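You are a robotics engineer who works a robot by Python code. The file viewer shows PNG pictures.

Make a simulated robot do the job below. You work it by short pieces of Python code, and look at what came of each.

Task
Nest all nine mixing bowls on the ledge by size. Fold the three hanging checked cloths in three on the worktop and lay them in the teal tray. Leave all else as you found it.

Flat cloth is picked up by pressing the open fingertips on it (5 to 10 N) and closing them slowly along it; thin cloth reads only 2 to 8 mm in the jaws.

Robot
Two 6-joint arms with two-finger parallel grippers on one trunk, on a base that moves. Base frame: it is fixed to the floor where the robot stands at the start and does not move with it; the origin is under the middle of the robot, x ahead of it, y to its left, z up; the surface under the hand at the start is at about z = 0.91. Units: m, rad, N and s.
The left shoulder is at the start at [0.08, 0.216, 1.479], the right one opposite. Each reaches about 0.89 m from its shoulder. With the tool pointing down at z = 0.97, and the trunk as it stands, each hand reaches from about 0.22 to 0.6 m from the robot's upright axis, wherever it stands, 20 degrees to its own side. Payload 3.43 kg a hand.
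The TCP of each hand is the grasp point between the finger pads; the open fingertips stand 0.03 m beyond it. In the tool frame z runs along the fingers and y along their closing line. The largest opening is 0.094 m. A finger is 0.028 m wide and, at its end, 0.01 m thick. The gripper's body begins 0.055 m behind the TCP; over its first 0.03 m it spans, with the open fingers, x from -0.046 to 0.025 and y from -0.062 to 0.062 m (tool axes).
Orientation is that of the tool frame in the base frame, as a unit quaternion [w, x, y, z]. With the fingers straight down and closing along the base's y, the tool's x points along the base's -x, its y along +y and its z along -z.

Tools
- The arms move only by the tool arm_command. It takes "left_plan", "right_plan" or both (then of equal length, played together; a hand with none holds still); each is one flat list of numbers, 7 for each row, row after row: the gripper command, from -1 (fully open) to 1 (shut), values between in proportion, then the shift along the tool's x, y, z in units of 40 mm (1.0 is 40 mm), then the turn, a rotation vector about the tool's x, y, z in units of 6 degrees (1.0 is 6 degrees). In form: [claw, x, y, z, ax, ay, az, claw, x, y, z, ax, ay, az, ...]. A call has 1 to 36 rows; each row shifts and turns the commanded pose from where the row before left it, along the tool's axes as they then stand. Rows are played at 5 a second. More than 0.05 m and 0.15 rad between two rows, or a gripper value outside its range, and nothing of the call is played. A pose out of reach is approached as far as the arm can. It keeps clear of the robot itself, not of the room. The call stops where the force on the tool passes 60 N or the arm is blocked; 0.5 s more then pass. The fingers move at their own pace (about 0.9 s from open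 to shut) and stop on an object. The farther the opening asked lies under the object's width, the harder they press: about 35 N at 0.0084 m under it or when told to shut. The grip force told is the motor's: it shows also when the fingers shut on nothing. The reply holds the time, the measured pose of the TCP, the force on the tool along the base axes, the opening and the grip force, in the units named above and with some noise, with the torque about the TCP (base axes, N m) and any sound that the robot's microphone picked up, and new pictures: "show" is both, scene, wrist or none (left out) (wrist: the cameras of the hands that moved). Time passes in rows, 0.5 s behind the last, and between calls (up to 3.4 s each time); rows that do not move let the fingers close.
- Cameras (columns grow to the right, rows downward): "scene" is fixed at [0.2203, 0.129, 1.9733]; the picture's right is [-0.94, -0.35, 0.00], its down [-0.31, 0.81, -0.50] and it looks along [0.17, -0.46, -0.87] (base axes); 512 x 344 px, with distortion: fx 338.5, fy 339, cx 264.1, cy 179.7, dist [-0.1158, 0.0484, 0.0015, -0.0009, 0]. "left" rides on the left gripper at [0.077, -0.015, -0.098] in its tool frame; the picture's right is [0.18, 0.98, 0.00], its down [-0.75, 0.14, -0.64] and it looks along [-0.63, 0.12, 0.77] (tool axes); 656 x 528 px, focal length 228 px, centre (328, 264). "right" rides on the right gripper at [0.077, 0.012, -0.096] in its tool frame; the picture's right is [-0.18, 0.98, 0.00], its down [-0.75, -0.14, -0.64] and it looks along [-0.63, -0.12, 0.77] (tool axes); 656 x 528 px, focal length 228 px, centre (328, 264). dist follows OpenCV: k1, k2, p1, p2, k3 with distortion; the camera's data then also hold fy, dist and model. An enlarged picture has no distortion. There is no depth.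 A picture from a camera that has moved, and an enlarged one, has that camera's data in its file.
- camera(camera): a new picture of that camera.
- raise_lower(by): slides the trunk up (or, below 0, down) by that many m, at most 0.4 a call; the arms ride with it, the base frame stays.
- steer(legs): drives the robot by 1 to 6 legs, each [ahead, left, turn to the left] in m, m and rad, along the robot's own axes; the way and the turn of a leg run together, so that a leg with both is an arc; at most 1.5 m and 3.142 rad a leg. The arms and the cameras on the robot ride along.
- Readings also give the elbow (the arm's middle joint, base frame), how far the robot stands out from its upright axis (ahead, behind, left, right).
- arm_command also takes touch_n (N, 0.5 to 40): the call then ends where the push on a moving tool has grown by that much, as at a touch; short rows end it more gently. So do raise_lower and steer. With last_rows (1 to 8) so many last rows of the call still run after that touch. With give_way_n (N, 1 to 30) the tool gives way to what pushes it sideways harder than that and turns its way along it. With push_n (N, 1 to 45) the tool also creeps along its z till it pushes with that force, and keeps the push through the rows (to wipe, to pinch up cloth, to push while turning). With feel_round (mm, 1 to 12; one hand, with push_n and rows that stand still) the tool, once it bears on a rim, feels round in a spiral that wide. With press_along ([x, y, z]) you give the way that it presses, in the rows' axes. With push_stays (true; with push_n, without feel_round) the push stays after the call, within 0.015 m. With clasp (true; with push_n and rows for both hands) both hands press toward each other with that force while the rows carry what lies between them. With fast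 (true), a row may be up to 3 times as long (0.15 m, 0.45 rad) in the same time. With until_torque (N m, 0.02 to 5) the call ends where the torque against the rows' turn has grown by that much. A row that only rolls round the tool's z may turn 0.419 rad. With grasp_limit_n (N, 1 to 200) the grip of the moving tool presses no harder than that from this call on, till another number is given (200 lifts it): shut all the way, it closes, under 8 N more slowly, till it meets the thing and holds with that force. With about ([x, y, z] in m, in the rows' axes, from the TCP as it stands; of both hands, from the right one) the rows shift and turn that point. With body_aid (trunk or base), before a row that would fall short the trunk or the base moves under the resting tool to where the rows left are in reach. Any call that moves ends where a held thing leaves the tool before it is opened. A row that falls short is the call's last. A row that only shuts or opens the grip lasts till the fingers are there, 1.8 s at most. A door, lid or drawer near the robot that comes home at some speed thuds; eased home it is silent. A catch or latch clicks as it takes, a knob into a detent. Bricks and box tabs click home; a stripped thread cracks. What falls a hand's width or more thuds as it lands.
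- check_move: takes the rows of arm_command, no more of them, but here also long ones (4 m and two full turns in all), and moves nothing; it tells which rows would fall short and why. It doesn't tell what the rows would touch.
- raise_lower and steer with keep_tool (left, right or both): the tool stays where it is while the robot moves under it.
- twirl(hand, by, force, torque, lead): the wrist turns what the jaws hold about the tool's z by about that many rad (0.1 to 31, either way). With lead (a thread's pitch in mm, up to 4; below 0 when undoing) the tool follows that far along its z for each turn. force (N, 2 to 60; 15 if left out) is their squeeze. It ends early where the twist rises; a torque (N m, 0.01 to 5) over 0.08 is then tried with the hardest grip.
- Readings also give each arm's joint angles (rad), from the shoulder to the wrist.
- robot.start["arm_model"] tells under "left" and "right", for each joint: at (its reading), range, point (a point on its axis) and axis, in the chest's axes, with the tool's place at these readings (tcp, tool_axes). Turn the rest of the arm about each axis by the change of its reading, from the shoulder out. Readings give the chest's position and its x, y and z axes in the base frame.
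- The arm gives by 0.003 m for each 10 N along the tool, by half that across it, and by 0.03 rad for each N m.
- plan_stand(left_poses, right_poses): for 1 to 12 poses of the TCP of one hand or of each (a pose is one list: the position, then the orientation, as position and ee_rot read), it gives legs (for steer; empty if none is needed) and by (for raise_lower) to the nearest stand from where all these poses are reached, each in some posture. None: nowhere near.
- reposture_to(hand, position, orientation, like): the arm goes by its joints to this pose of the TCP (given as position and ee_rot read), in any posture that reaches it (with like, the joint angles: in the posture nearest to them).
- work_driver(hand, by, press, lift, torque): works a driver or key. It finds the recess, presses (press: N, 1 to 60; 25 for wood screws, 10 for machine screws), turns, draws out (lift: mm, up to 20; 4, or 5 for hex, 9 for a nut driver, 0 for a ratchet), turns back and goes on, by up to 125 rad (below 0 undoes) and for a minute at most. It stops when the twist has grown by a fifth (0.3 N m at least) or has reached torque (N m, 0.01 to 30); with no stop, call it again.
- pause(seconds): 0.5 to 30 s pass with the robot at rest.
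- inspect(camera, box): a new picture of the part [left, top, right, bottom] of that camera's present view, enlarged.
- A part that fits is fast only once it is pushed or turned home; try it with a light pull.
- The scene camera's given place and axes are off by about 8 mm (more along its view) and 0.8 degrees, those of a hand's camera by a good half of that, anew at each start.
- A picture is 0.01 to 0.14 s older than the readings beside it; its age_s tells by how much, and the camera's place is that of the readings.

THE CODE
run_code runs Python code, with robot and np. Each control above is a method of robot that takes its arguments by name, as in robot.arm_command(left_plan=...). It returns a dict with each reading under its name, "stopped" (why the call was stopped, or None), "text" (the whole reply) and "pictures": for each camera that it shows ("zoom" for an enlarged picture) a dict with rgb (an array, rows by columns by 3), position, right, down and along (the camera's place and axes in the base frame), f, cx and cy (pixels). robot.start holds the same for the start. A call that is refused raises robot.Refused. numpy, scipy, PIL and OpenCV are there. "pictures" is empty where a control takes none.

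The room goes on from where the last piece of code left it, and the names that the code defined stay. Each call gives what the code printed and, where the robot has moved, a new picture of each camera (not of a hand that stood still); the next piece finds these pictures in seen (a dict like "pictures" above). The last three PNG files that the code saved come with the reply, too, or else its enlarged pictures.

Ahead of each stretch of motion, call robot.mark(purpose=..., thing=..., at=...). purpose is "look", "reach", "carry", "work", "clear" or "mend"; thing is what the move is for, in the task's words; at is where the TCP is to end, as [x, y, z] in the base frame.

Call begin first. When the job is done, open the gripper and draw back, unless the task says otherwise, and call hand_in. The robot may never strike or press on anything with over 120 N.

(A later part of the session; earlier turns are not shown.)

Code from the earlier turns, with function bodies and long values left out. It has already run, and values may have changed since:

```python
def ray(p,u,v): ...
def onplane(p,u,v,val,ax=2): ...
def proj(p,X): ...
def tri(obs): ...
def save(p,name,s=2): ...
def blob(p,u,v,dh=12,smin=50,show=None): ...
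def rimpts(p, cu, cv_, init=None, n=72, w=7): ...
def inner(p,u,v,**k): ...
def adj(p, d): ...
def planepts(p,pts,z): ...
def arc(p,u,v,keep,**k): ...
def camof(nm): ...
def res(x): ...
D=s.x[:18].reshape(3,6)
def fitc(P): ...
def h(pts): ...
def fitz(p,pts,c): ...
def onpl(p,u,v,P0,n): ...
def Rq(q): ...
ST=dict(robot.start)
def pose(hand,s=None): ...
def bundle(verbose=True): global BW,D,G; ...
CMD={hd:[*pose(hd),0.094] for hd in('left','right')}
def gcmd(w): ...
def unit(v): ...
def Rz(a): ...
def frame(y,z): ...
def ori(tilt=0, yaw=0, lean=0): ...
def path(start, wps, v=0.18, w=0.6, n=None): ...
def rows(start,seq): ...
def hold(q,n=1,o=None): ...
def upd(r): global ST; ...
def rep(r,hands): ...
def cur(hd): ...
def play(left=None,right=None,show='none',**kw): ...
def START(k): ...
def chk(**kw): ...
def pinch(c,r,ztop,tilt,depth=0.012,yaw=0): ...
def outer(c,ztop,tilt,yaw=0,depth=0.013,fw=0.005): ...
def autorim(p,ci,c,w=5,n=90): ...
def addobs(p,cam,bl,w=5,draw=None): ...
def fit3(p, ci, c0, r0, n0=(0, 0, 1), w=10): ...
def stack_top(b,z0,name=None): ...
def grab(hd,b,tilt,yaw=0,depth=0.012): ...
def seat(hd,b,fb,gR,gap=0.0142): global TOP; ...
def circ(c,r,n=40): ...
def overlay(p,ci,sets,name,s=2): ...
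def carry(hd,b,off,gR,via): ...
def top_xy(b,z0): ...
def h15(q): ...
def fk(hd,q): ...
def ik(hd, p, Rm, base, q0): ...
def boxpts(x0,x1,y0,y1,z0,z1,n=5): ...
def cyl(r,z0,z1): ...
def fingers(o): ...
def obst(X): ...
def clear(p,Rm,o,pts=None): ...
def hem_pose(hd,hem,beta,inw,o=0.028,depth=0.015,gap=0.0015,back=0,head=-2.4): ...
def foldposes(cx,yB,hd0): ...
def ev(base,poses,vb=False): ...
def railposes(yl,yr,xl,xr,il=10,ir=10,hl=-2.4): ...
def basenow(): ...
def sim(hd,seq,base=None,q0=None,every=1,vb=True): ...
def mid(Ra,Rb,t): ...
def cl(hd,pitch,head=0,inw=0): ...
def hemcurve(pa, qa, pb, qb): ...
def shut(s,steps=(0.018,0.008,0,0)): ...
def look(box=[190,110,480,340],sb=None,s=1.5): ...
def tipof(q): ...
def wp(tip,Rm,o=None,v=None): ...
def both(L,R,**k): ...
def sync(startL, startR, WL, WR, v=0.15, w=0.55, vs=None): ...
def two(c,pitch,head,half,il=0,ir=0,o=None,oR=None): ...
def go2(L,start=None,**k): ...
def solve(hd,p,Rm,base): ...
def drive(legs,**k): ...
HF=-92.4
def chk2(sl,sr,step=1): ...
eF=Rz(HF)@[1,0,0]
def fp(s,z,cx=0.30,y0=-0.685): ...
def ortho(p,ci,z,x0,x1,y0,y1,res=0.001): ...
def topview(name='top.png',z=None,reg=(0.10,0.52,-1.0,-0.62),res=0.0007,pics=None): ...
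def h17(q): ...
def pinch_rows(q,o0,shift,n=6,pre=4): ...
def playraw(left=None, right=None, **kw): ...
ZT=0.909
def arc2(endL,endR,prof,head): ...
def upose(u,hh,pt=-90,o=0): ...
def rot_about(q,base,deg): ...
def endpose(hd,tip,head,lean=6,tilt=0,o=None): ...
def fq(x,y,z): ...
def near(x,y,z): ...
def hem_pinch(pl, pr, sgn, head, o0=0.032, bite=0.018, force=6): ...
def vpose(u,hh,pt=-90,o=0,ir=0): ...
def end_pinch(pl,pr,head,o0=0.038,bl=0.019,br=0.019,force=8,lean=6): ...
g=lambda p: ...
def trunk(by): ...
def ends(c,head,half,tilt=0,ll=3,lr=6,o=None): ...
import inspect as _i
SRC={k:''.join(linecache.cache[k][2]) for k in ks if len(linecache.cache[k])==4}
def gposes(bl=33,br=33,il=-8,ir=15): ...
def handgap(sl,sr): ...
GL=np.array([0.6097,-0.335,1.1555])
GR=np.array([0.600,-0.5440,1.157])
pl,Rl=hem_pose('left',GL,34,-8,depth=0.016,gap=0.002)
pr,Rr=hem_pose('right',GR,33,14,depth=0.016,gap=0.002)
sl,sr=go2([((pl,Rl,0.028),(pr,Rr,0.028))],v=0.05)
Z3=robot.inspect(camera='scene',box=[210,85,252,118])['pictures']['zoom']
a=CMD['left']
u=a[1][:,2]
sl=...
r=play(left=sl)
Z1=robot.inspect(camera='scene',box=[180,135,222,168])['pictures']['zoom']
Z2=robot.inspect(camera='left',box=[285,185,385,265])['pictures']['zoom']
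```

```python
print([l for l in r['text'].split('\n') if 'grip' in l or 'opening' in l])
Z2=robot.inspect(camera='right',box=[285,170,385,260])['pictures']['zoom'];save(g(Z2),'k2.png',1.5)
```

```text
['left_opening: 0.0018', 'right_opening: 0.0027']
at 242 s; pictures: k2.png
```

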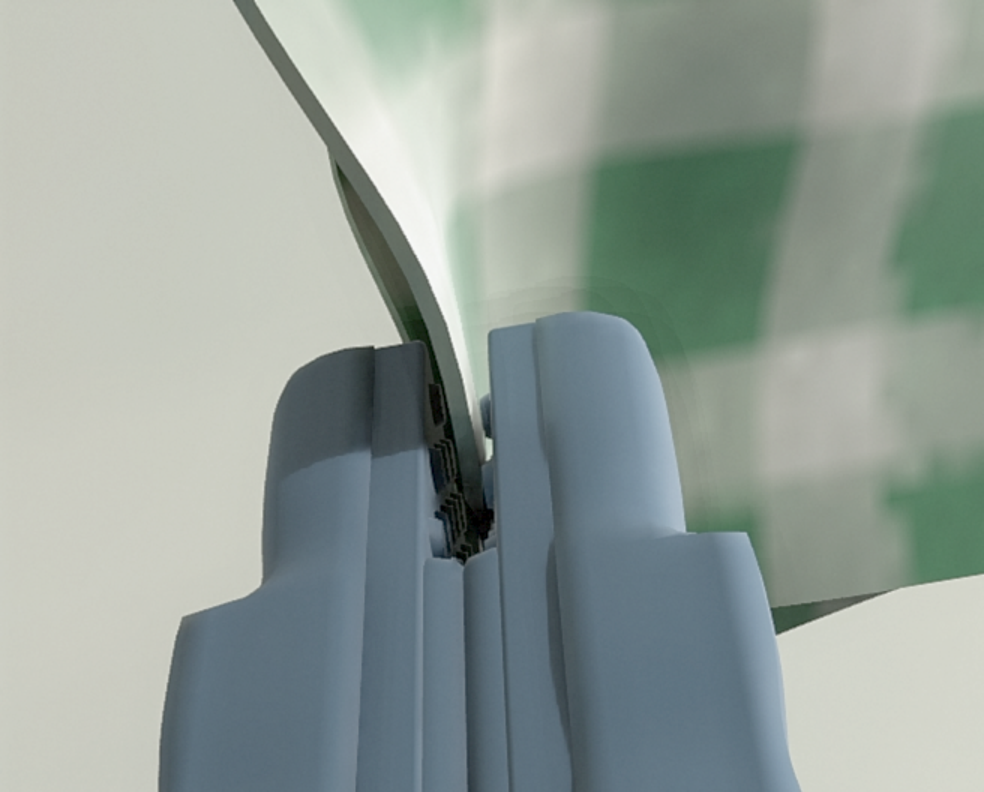

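```python
tL,tR=tipof(cur('left')),tipof(cur('right'));print(tL,tR,np.linalg.norm(tL-tR))
half=0.1065;yc=-0.438
sl,sr=go2([two((0.573,yc,1.187),28,-2.4,half,-8,14)],v=0.08)
sim('left',sl,vb=False);sim('right',sr,vb=False)
assert chk2(sl,sr)
robot.mark(purpose='carry',thing='green checked cloth',at=list(map(float,sr[-1][0])))
r=play(left=sl,right=sr)
K=look(sb=[165,95,255,170])
```

```text
[ 0.6229 -0.3343  1.1784] [ 0.6064 -0.5456  1.1763] 0.2119627620515697
left 4 rows; margin 0.51 step 0.10 err 0.000 {'stack': 0.048} q end [-0.47 -0.04  1.53 -2.19 -1.06  0.48]
right 4 rows; margin 0.22 step 0.11 err 0.000 {} q end [-0.14  0.09  1.39  2.52 -0.71 -0.98]
every row is in reach
left p [ 0.5504 -0.3339  1.174 ] err [-0.6773  0.7665  0.9471] rot err 0.007 open 0.0018 grip 34.7 F [2.5, -0.5, -1.2] T [0.0, -1.1, 0.31]
right p [ 0.5427 -0.5503  1.1732] err [ 0.1427  0.2816 -0.1342] rot err 0.005 open 0.0027 grip 9.1 F [0.2, 0.6, -1.7] T [0.13, -0.14, -0.11]
stopped None ["left joints allow a turn about the tool's z of: [3.491, -2.443]", "right joints allow a turn about the tool's z of: [4.014, -1.92]"]
at 244 s; pictures: scene, right, left, k1.png, k2.png, k3.png
```

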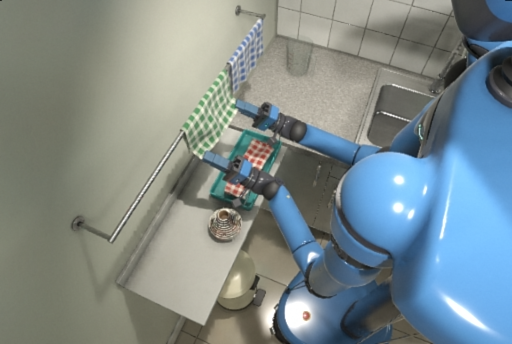

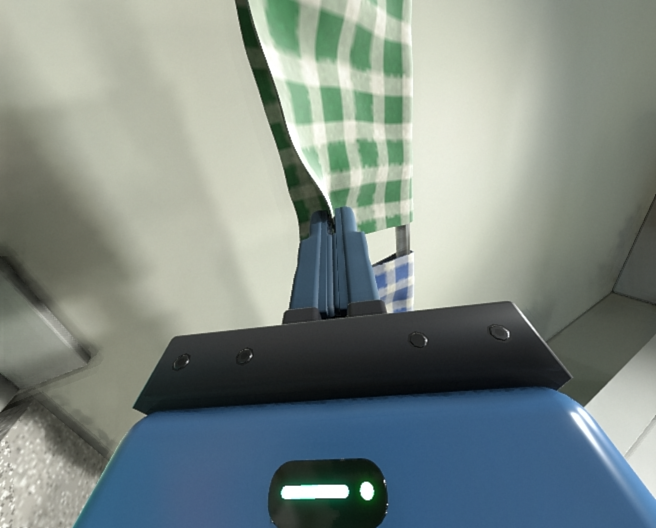

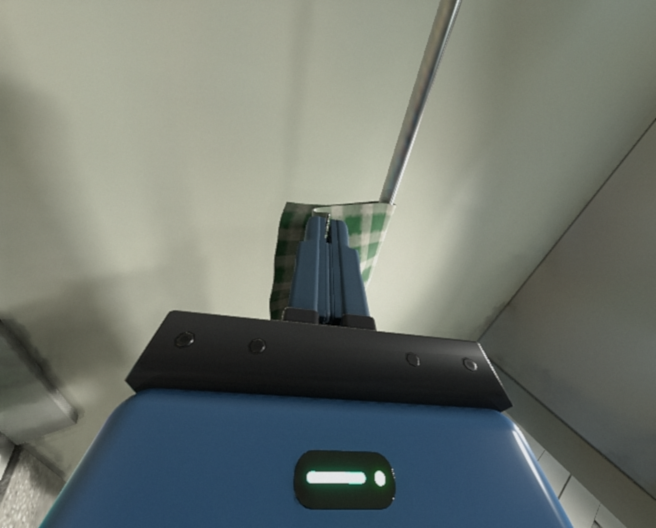

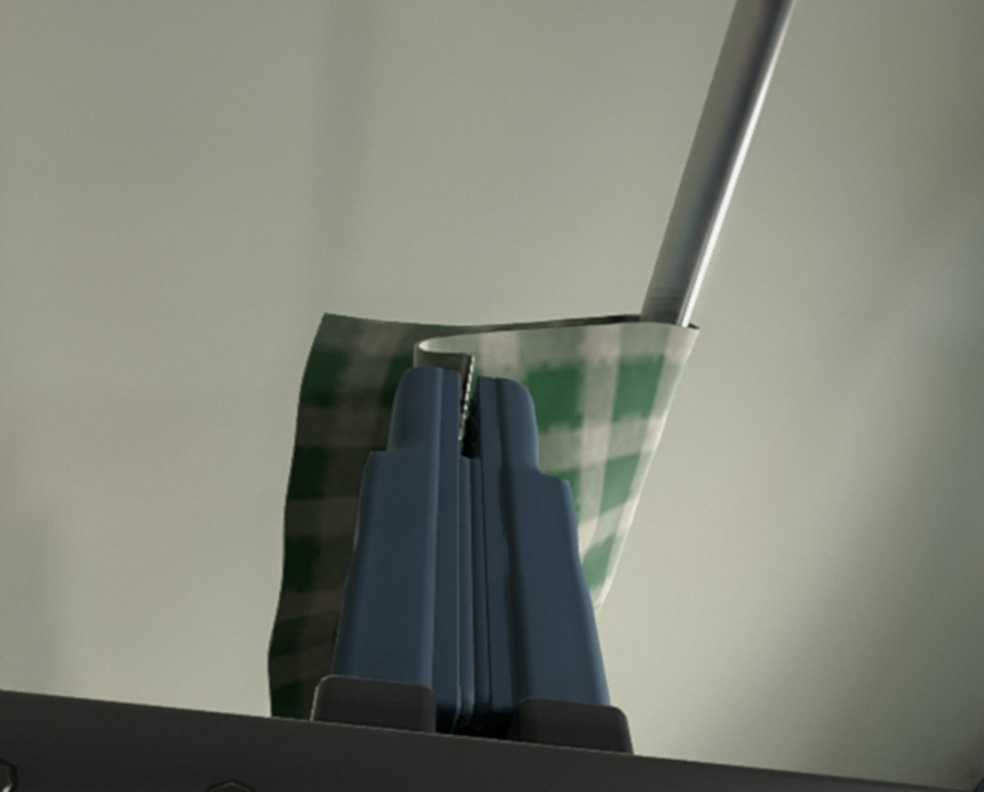

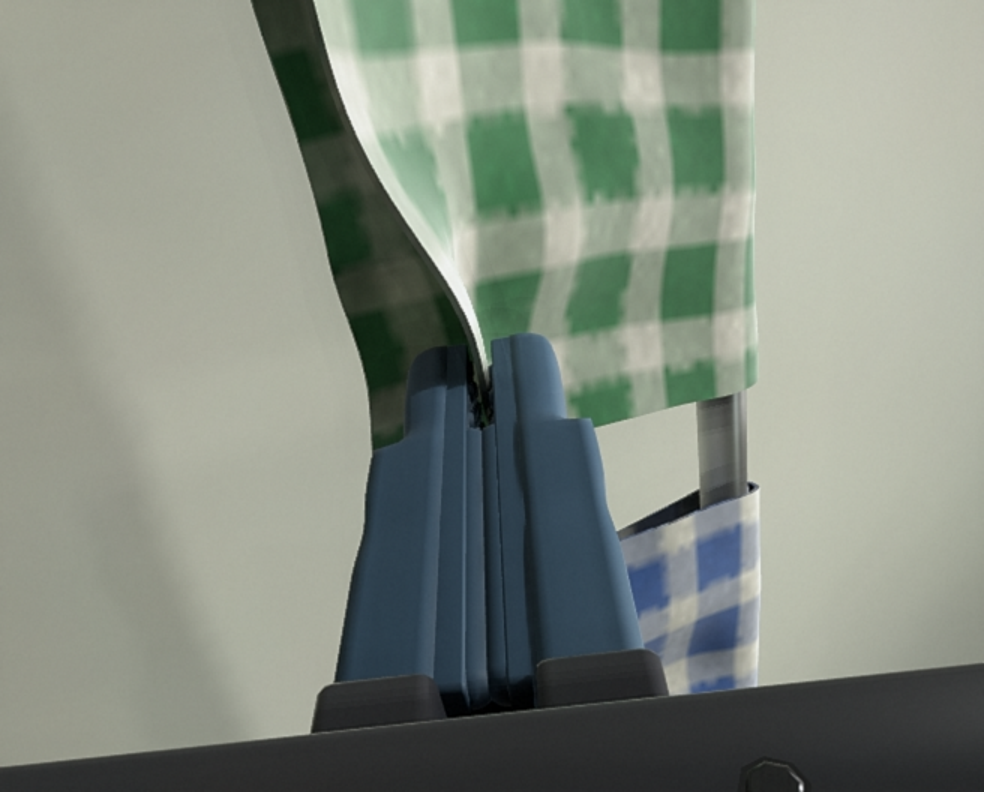

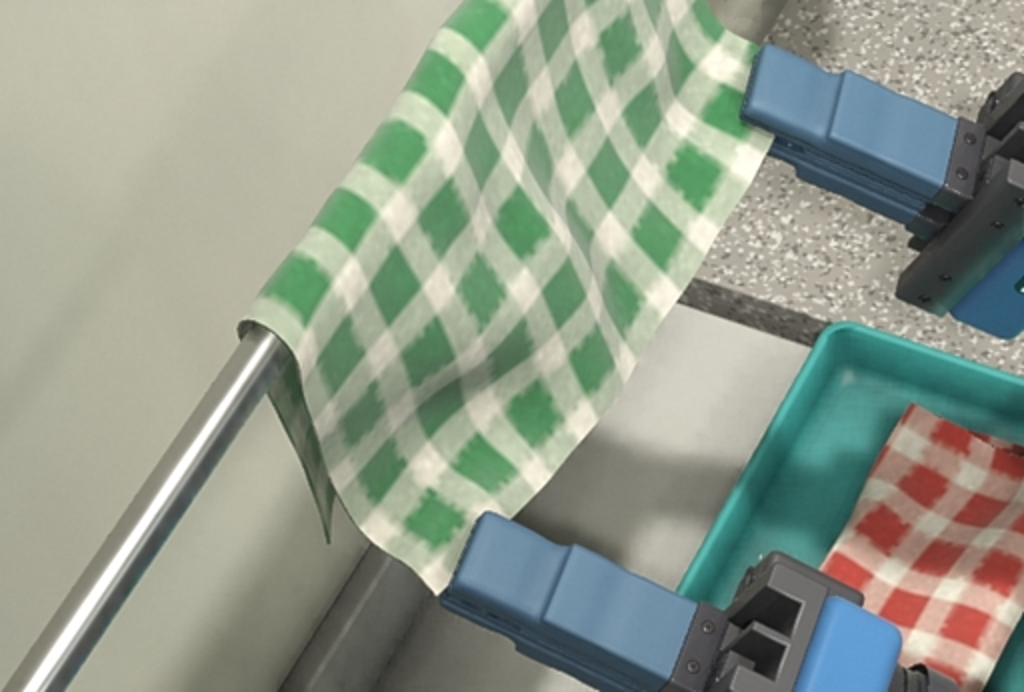

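```python
for k,t in SRC.items():
    for l in t.split('\n'):
        if 'grasp_limit' in l: print(k,l.strip()[:200])
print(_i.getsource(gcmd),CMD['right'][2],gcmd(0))
B=basenow();print(B)
for c,pt,hd_,il,ir in[((0.385,-0.435,1.215),-45,-8,0,15),((0.39,-0.43,1.24),-30,-10,0,20),((0.40,-0.43,1.33),-10,-10,0,25),((0.40,-0.42,1.21),-50,-15,0,15),((0.39,-0.42,1.16),-55,-15,0,10)]:
    L=[two((0.50,-0.436,1.225),(28+pt)/2+8,(hd_-2.4)/2,0.108,-4,(14+ir)/2+4),two(c,pt,hd_,0.108,il,ir)]
    a,b=go2(L,v=0.1);print('---',c,pt,hd_);sim('left',a,vb=False);sim('right',b,vb=False);chk2(a,b)
```

```text
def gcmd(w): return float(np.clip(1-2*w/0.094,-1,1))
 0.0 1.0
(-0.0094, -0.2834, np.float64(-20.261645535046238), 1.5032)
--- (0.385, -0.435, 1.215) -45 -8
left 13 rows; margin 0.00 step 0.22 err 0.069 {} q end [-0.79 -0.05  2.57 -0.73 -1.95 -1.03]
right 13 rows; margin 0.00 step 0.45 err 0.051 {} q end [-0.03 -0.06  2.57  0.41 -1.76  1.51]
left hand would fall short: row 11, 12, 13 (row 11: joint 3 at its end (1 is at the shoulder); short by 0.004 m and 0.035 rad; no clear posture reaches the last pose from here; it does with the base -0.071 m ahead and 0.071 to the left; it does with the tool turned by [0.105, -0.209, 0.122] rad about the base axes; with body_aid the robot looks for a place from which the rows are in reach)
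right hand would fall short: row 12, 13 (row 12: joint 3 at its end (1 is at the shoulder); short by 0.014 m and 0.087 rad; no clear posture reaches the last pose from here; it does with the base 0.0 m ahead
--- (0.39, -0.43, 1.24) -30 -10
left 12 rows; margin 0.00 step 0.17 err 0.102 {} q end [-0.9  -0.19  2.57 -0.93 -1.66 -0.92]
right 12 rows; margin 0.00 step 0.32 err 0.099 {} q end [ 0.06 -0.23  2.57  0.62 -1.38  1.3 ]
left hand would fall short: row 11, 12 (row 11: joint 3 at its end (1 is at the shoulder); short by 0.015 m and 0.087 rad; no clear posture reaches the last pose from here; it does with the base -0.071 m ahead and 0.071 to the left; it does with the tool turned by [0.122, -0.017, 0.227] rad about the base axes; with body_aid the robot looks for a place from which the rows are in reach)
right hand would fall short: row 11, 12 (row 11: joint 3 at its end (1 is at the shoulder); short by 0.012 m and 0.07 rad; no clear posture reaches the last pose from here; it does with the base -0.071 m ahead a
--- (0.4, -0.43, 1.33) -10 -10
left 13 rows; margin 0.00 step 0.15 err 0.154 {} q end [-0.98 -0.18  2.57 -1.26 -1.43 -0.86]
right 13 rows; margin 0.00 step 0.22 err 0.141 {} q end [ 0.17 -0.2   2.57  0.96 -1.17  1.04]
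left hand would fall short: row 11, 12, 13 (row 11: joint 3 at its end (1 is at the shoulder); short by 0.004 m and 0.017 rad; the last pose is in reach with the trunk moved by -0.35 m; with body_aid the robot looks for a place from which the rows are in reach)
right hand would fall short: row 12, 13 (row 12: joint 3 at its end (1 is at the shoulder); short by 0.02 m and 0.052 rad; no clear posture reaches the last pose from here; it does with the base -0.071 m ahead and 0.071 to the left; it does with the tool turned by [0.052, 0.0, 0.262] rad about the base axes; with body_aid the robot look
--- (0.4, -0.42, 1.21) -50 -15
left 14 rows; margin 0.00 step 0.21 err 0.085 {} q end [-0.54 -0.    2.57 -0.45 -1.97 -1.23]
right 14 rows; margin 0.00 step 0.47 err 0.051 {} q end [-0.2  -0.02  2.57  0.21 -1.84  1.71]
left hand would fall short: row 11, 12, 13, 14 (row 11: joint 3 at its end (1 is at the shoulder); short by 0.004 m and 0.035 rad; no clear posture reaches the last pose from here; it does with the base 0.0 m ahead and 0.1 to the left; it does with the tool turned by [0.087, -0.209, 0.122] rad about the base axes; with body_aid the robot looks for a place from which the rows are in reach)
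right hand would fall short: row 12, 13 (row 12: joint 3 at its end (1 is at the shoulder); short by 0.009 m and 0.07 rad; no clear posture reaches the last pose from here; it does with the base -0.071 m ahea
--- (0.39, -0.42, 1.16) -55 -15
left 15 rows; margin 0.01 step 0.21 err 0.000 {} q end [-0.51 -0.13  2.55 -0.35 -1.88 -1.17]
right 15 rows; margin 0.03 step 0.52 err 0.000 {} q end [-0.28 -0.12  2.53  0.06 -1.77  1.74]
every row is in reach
at 244 s; pictures: scene
```

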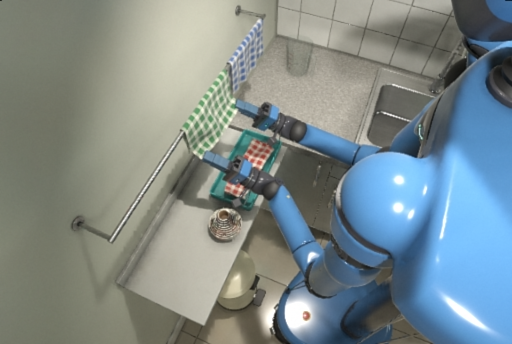

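```python
def raild(c): 
    return np.hypot(0.6325+0.042*c[1]-c[0],c[2]-1.281)
for c,pt,hd_,il,ir in[((0.485,-0.43,1.46),16,-4,0,25),((0.46,-0.43,1.43),16,-6,0,25),((0.44,-0.425,1.40),14,-8,0,25),((0.46,-0.425,1.44),25,-8,-5,25),((0.46,-0.425,1.44),5,-8,-5,30),((0.44,-0.42,1.42),20,-10,-12,30),((0.42,-0.42,1.17),-50,-12,0,15),((0.41,-0.42,1.19),-55,-12,0,18)]:
    L=[two((0.505,-0.436,1.25 if c[2]>1.3 else 1.21),(28+pt)/2,(hd_-2.4)/2,0.108,(il-8)/2,(14+ir)/2+2),two(c,pt,hd_,0.108,il,ir)]
    a,b=go2(L,v=0.1);print('---',c,pt,hd_,'d %.3f'%raild(c));sim('left',a,vb=False);sim('right',b,vb=False)
    t=robot.check_move(left_plan=rows(cur('left'),a),right_plan=rows(cur('right'),b))['text'];print([l[:110] for l in t.split('\n')])
```

```text
--- (0.485, -0.43, 1.46) 16 -4 d 0.221
left 17 rows; margin 0.00 step 0.13 err 0.031 {} q end [-0.65  0.01  2.57 -1.19 -1.   -1.02]
right 17 rows; margin 0.15 step 0.15 err 0.000 {} q end [ 0.02  0.17  2.41  0.97 -0.95  0.98]
['left hand would fall short: row 17 (row 17: joint 3 at its end (1 is at the shoulder); short by 0.013 m and 0.']
--- (0.46, -0.43, 1.43) 16 -6 d 0.215
left 16 rows; margin 0.00 step 0.12 err 0.033 {} q end [-0.71 -0.12  2.57 -1.3  -0.97 -0.87]
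right 16 rows; margin 0.09 step 0.15 err 0.000 {} q end [ 0.04  0.01  2.47  1.   -0.89  0.89]
['left hand would fall short: row 16 (row 16: joint 3 at its end (1 is at the shoulder); short by 0.012 m and 0.']
--- (0.44, -0.425, 1.4) 14 -8 d 0.211
left 15 rows; margin 0.00 step 0.11 err 0.043 {} q end [-0.76 -0.23  2.57 -1.36 -0.97 -0.74]
right 15 rows; margin 0.04 step 0.16 err 0.000 {} q end [ 0.03 -0.13  2.53  1.   -0.84  0.84]
['left hand would fall short: row 15 (row 15: joint 3 at its end (1 is at the shoulder); short by 0.012 m and 0.']
--- (0.46, -0.425, 1.44) 25 -8 d 0.222
left 16 rows; margin 0.06 step 0.12 err 0.000 {} q end [-0.67 -0.14  2.51 -1.48 -0.86 -0.66]
right 16 rows; margin 0.13 step 0.14 err 0.000 {} q end [-0.01 -0.04  2.44  1.13 -0.7   0.66]
['every row is in reach']
--- (0.46, -0.425, 1.44) 5 -8 d 0.222
left 16 rows; margin 0.00 step 0.12 err 0.111 {} q end [-0.77  0.08  2.57 -1.24 -1.26 -1.09]
right 16 rows; margin 0.02 step 0.21 err 0.000 {} q end [ 0.07  0.15  2.55  0.89 -1.2   1.19]
['left hand would fall short: row 14, 15, 16 (row 14: joint 3 at its end (1 is at the shoulder); short by 0.012 ']
--- (0.44, -0.42, 1.42) 20 -10 d 0.223
left 16 rows; margin 0.06 step 0.10 err 0.000 {} q end [-0.79 -0.13  2.5  -1.55 -1.07 -0.66]
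right 16 rows; margin 0.06 step 0.13 err 0.000 {} q end [ 0.05 -0.1   2.51  1.15 -0.83  0.7 ]
['every row is in reach']
--- (0.42, -0.42, 1.17) -50 -12 d 0.224
left 14 rows; margin 0.04 step 0.20 err 0.000 {} q end [-0.49 -0.12  2.53 -0.4  -1.79 -1.15]
right 14 rows; margin 0.11 step 0.47 err 0.000 {} q end [-0.19 -0.08  2.46  0.23 -1.67  1.63]
['every row is in reach']
--- (0.41, -0.42, 1.19) -55 -12 d 0.224
left 15 rows; margin 0.00 step 0.20 err 0.000 {} q end [-0.48 -0.02  2.56 -0.38 -2.   -1.2 ]
right 15 rows; margin 0.08 step 0.45 err 0.000 {} q end [-0.14  0.01  2.48  0.33 -1.87  1.67]
['every row is in reach']
at 244 s; pictures: scene
```

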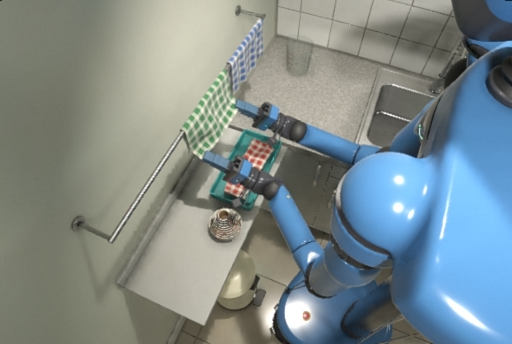

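```python
c=(0.447,-0.423,1.452)
L=[two((0.505,-0.435,1.26),25,-4,0.108,-9,22),two(c,28,-9,0.108,-12,30)]
sl,sr=go2(L,v=0.11);print(raild(c));sim('left',sl,vb=False);sim('right',sr,vb=False);print(handgap(sl,sr))
assert chk2(sl,sr)
robot.mark(purpose='carry',thing='green checked cloth',at=list(map(float,sr[-1][0])))
r=play(left=sl,right=sr)
```

```text
0.2395322415792914
left 15 rows; margin 0.10 step 0.10 err 0.000 {} q end [-0.74 -0.08  2.47 -1.65 -0.96 -0.58]
right 15 rows; margin 0.12 step 0.14 err 0.000 {} q end [ 0.05 -0.02  2.45  1.28 -0.78  0.56]
0.08261995412121897
every row is in reach
left p [ 0.4379 -0.3201  1.4379] err [ 0.5714 -1.6629 -0.3236] rot err 0.005 open 0.0018 grip 34.6 F [0.5, -2.2, -1.1] T [-0.1, -0.86, 0.42]
right p [ 0.4051 -0.5404  1.4397] err [-0.0013  0.4971 -0.1028] rot err 0.005 open 0.0027 grip 9.3 F [1.5, -0.7, -1.3] T [0.09, -0.21, -0.08]
stopped None ["left joints allow a turn about the tool's z of: [2.443, -3.491]", "right joints allow a turn about the tool's z of: [2.443, -3.491]"]
at 247 s; pictures: scene, right, left
```

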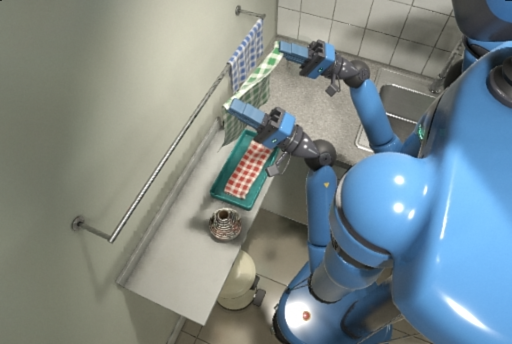

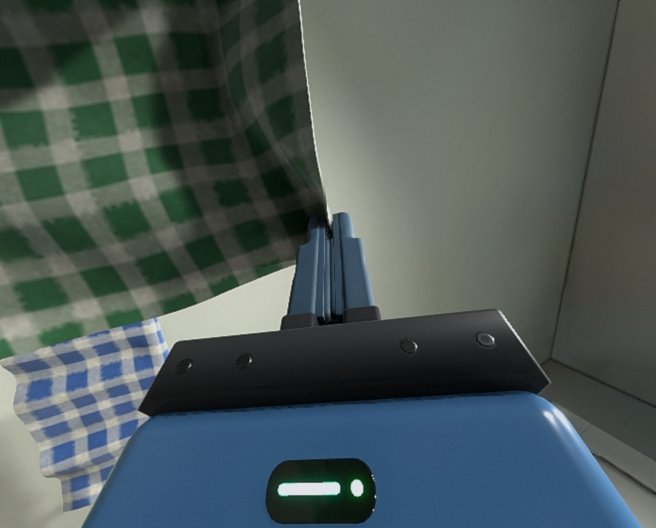

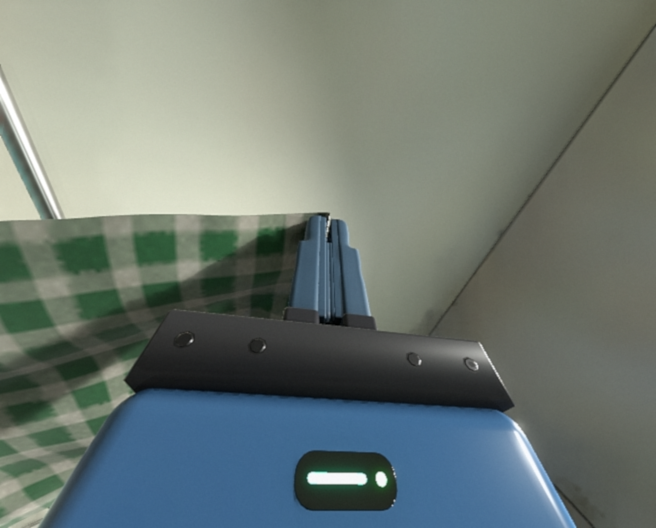

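```python
BR3=robot.inspect(camera='right',box=[0,300,260,528])['pictures']['zoom'];save(BR3,'br3.png',1.5)
B0=basenow();dturn=-71-B0[2];CZ=1.425;B1=(B0[0],B0[1],-71,CZ)
st=[list(rot_about(cur(hd),B0,dturn)) for hd in('left','right')]
for q in st: q[0]=q[0]+[0,0,CZ-B0[3]]
print([tipof(q) for q in st])
H0_=np.array([0.314,-0.85,ZT])
def Pd(d,hh,lat=0): return H0_-eF*d+[0,0,hh]+Rz(HF)@[0,lat,0]
half=0.109
L1=[two((0.20,-0.80,1.29),-8,-76,half,-8,26),two(Pd(-0.008,0.275),-48,HF,half,0,12)]
L2=[two(Pd(0.024,0.243),-50,HF,half,0,11),two(Pd(0.075,0.19),-54,HF,half,0,9),two(Pd(0.135,0.125),-60,HF,half,0,6),two(Pd(0.19,0.07),-70,HF,half,0,3)]
L3=[two(Pd(0.165,0.066),-82,HF,half,0,1),two(Pd(0.135,0.048),-95,HF,half),two(Pd(0.112,0.018),-102,HF,half)]
ql=qr=None;s0=st
for L in(L1,L2,L3):
    a,b=go2(L,start=s0,v=0.15);ql=sim('left',a,B1,ql,vb=False);qr=sim('right',b,B1,qr,vb=False);s0=(a[-1],b[-1])
a,b=go2([two(Pd(0.05,0.05),-95,HF,0.112),two(Pd(0.0,0.004),-93,HF,0.112)],start=s0);ql=sim('left',a,B1,ql,vb=False);qr=sim('right',b,B1,qr,vb=False)
```

```text
[array([ 0.2641, -0.6718,  1.3736]), array([ 0.079 , -0.7788,  1.3737])]
left 16 rows; margin 0.04 step 0.19 err 0.000 {} q end [ 0.13  0.58  1.85  0.34 -1.75 -1.9 ]
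right 16 rows; margin 0.02 step 0.18 err 0.000 {} q end [-0.58  0.52  1.94 -0.44 -1.8   2.2 ]
left 11 rows; margin 0.18 step 0.06 err 0.000 {'tray': 0.038} q end [ 0.29  0.1   2.01  0.22 -1.83 -2.15]
right 11 rows; margin 0.12 step 0.05 err 0.000 {} q end [-0.88  0.23  1.83 -0.33 -1.88  2.69]
left 7 rows; margin 0.00 step 0.20 err 0.007 {'tray': 0.039, 'top': 0.015} q end [ 0.05  0.56  1.19 -0.09 -1.94 -2.02]
right 7 rows; margin 0.02 step 0.14 err 0.000 {'top': 0.015} q end [-0.51  0.52  1.26  0.17 -1.91  2.5 ]
left 6 rows; margin 0.07 step 0.21 err 0.000 {'top': 0.002} q end [ 0.01  0.88  0.58 -0.02 -1.5  -1.95]
right 6 rows; margin 0.08 step 0.14 err 0.000 {'top': 0.002} q end [-0.4   0.69  0.93  0.04 -1.66  2.35]
at 251 s; pictures: br3.png
```

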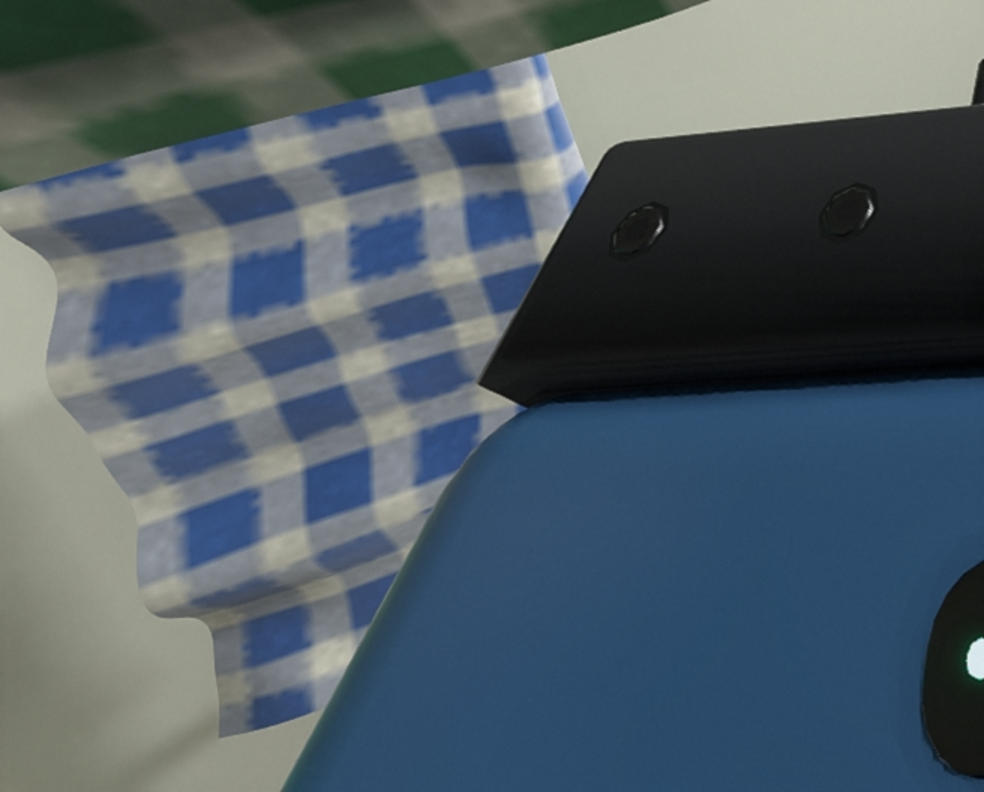

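```python
robot.mark(purpose='carry',thing='green checked cloth',at=list(map(float,L1[-1][1][0])))
r=drive([[0,0,np.radians(dturn)]])
assert r['left_opening']>0.0012 and r['right_opening']>0.0012 and not r['stopped']
r=trunk(CZ-basenow()[3])
L1=[two((0.21,-0.805,1.29),-6,-76,half,-8,26),two(Pd(-0.008,0.275),-46,HF,half,0,13)]
sl,sr=go2(L1,v=0.14,w=0.5);sim('left',sl,vb=False);sim('right',sr,vb=False)
assert chk2(sl,sr)
r=play(left=sl,right=sr)
```

```text
None [-0.0103, -0.2801, -1.261] [ -0.01    -0.2836 -72.2064   1.5032] [ 0.2371 -0.6574  1.4383] [ 0.0429 -0.7679  1.4397] 0.0018 0.0027
['stands out: [0.51, 0.4, 0.36, 0.38]']
None [ -0.0093  -0.2839 -72.1992   1.4248] [ 0.2557 -0.6769  1.3739] [ 0.0677 -0.7811  1.3738] 0.0018 0.0027
left 17 rows; margin 0.05 step 0.19 err 0.000 {} q end [ 0.17  0.55  1.88  0.36 -1.73 -1.9 ]
right 17 rows; margin 0.06 step 0.18 err 0.000 {} q end [-0.61  0.51  1.95 -0.45 -1.75  2.19]
every row is in reach
left p [ 0.424  -0.8411  1.2055] err [ 0.5579  0.636  -0.0802] rot err 0.002 open 0.0018 grip 35.1 F [-0.7, 0.1, 1.3] T [-0.08, -0.18, -0.27]
right p [ 0.1994 -0.832   1.2046] err [ 0.5317  0.8581 -0.4271] rot err 0.001 open 0.0027 grip 8.8 F [-2.7, 3.1, -0.8] T [-0.26, -0.19, 0.07]
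stopped None ["left joints allow a turn about the tool's z of: [1.047, -4.887]", "right joints allow a turn about the tool's z of: [0.698, -5.061]"]
at 260 s; pictures: scene, right, left
```

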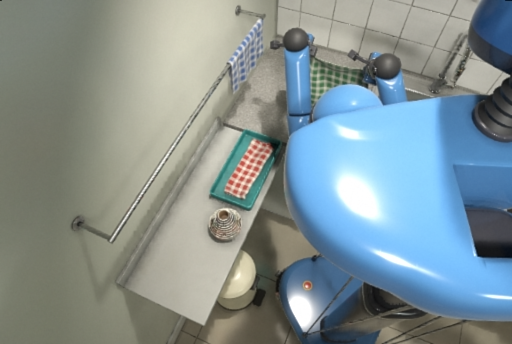

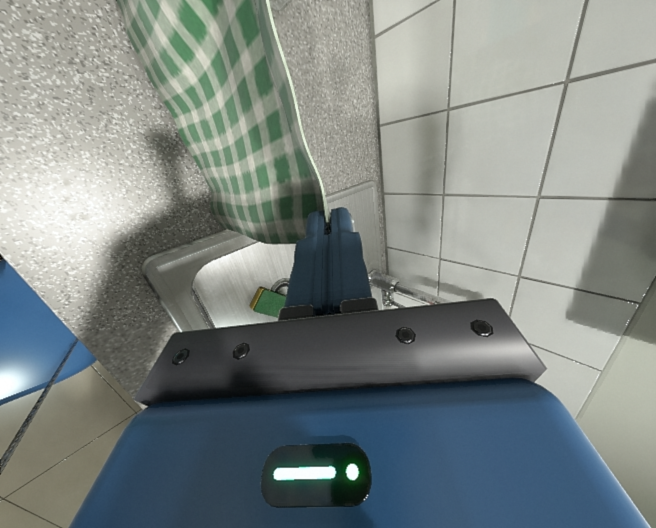

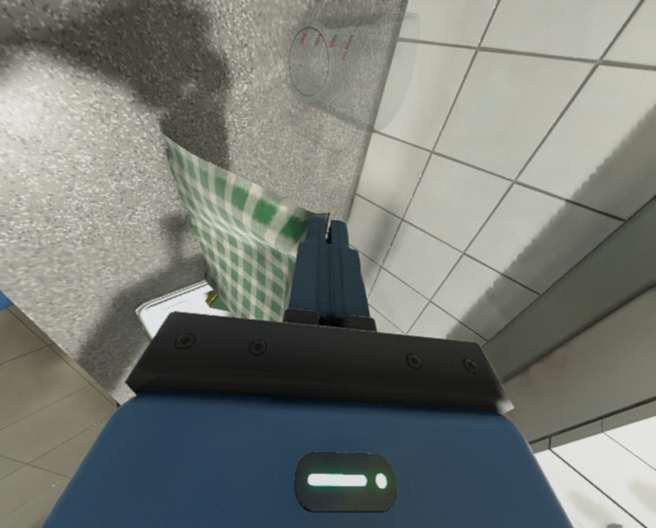

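```python
pL=adj(seen['left'],D[1]);pR=adj(seen['right'],D[2])
print(onplane(pL,164,134,0.94),onplane(pL,205,278,0.94))
L2=[two(Pd(0.024,0.243),-48,HF,half,0,12),two(Pd(0.075,0.19),-53,HF,half,0,10),two(Pd(0.135,0.125),-60,HF,half,0,6),two(Pd(0.19,0.068),-70,HF,half,0,3)]
sl,sr=go2(L2,v=0.10);sim('left',sl,vb=False);sim('right',sr,vb=False)
assert chk2(sl,sr)
robot.mark(purpose='work',thing='green checked cloth',at=list(map(float,sr[-1][0])))
r=play(left=sl,right=sr)
TP=topview(reg=(0.12,0.54,-0.95,-0.60))
```

```text
[ 0.4209 -0.8448  0.94  ] [ 0.1906 -0.8448  0.94  ]
left 16 rows; margin 0.18 step 0.04 err 0.000 {'tray': 0.036} q end [ 0.32  0.09  2.02  0.22 -1.82 -2.16]
right 16 rows; margin 0.13 step 0.04 err 0.000 {} q end [-0.9   0.24  1.81 -0.33 -1.87  2.68]
every row is in reach
left p [ 0.4317 -0.6545  1.0053] err [ 0.4096 -0.0205  0.1092] rot err 0.005 open 0.0018 grip 34.5 F [1.0, 0.6, -1.0] T [-0.13, 0.16, -0.17]
right p [ 0.2111 -0.6457  1.0052] err [-0.8124 -0.4011  0.0479] rot err 0.005 open 0.0027 grip 9.5 F [-1.8, 2.8, 0.4] T [-0.45, -0.24, -0.01]
stopped None ["left joints allow a turn about the tool's z of: [0.698, -5.061]", "right joints allow a turn about the tool's z of: [0.175, -5.585]"]
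at 264 s; pictures: scene, right, left, top.png
```

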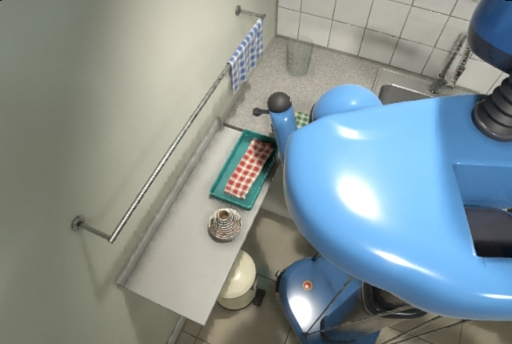

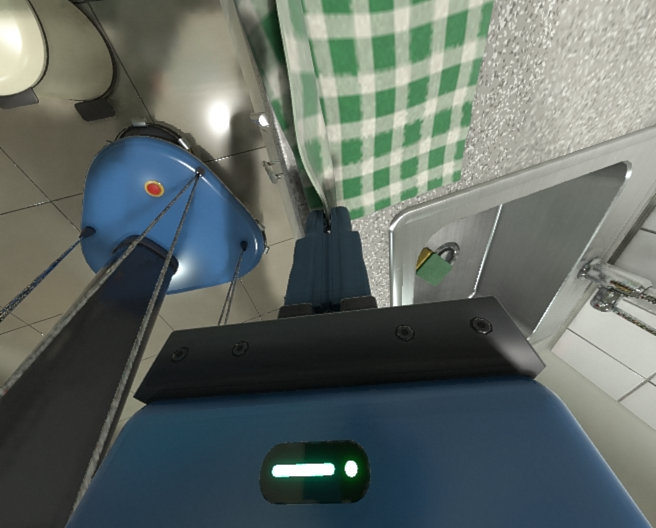

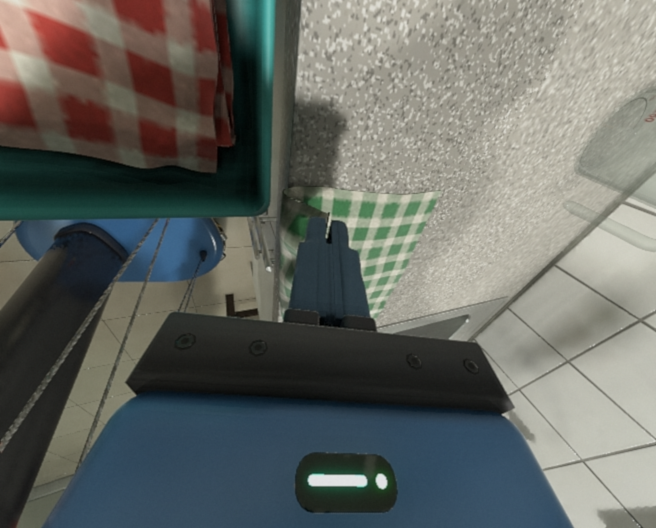

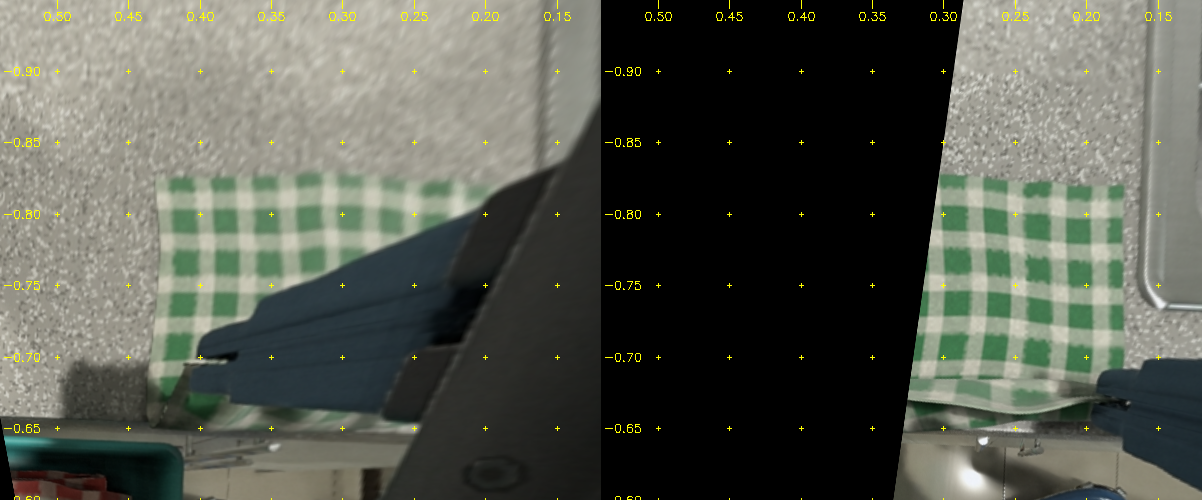

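```python
p1,p2=adj(TP[0],D[1]),adj(TP[1],D[2])
AL=onplane(p1,438,193,0.912);AR=onplane(p2,461,180,0.912);print(AL,AR,onplane(p1,332,189,0.912),onplane(p2,362,218,0.912))
HC=-90.6;eC=Rz(HC)@[1,0,0];eS=Rz(HC)@[0,1,0]
AL=np.array([0.431,-0.8245,ZT]);AR=np.array([0.174,-0.822,ZT])
def dpose(d,hh,pt,o=0,sl_=0.0,sr_=0.0,dl=0,dr=0.003,ir=0):
    a=AL-eS*(0.0165-sl_)-eC*(d+dl)+[0,0,hh];b=AR+eS*(0.018+sr_)-eC*(d+dr)+[0,0,hh]
    return wp(a,cl('left',pt,HC),o),wp(b,cl('right',pt,HC,ir),o)
L3=[dpose(0.146,0.066,-80,0,0.008,0.011,ir=1),dpose(0.122,0.047,-90,0,0.002,0.003),dpose(0.111,0.019,-94)]
sl,sr=go2(L3,v=0.07);sim('left',sl,vb=False);sim('right',sr,vb=False)
assert chk2(sl,sr)
robot.mark(purpose='work',thing='green checked cloth',at=list(map(float,sr[-1][0])))
r=play(left=sl,right=sr)
K=look([190,100,510,340]);TP=topview(z=0.914,reg=(0.12,0.54,-0.90,-0.60))
```

```text
[ 0.4292 -0.8218  0.912 ] [ 0.1737 -0.8216  0.912 ] [ 0.4352 -0.6945  0.912 ] [ 0.1727 -0.7044  0.912 ]
left 8 rows; margin 0.01 step 0.09 err 0.000 {'tray': 0.037, 'top': 0.017} q end [ 0.11  0.37  1.52 -0.03 -1.95 -2.01]
right 8 rows; margin 0.03 step 0.09 err 0.000 {'top': 0.017} q end [-0.6   0.39  1.48  0.06 -1.91  2.51]
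every row is in reach
left p [ 0.4159 -0.7155  0.9581] err [ 0.2586 -0.0741  0.1731] rot err 0.007 open 0.0018 grip 34.9 F [0.5, 2.1, -0.9] T [-0.06, 0.17, -0.23]
right p [ 0.1929 -0.7101  0.9584] err [-0.2709  0.1873  0.4731] rot err 0.009 open 0.0027 grip 9.3 F [-2.9, 2.8, -1.4] T [-0.34, -0.54, -0.04]
stopped None ["left joints allow a turn about the tool's z of: [0.873, -4.887]", "right joints allow a turn about the tool's z of: [0.349, -5.411]"]
at 267 s; pictures: scene, right, left, k1.png, k2.png, top.png
```

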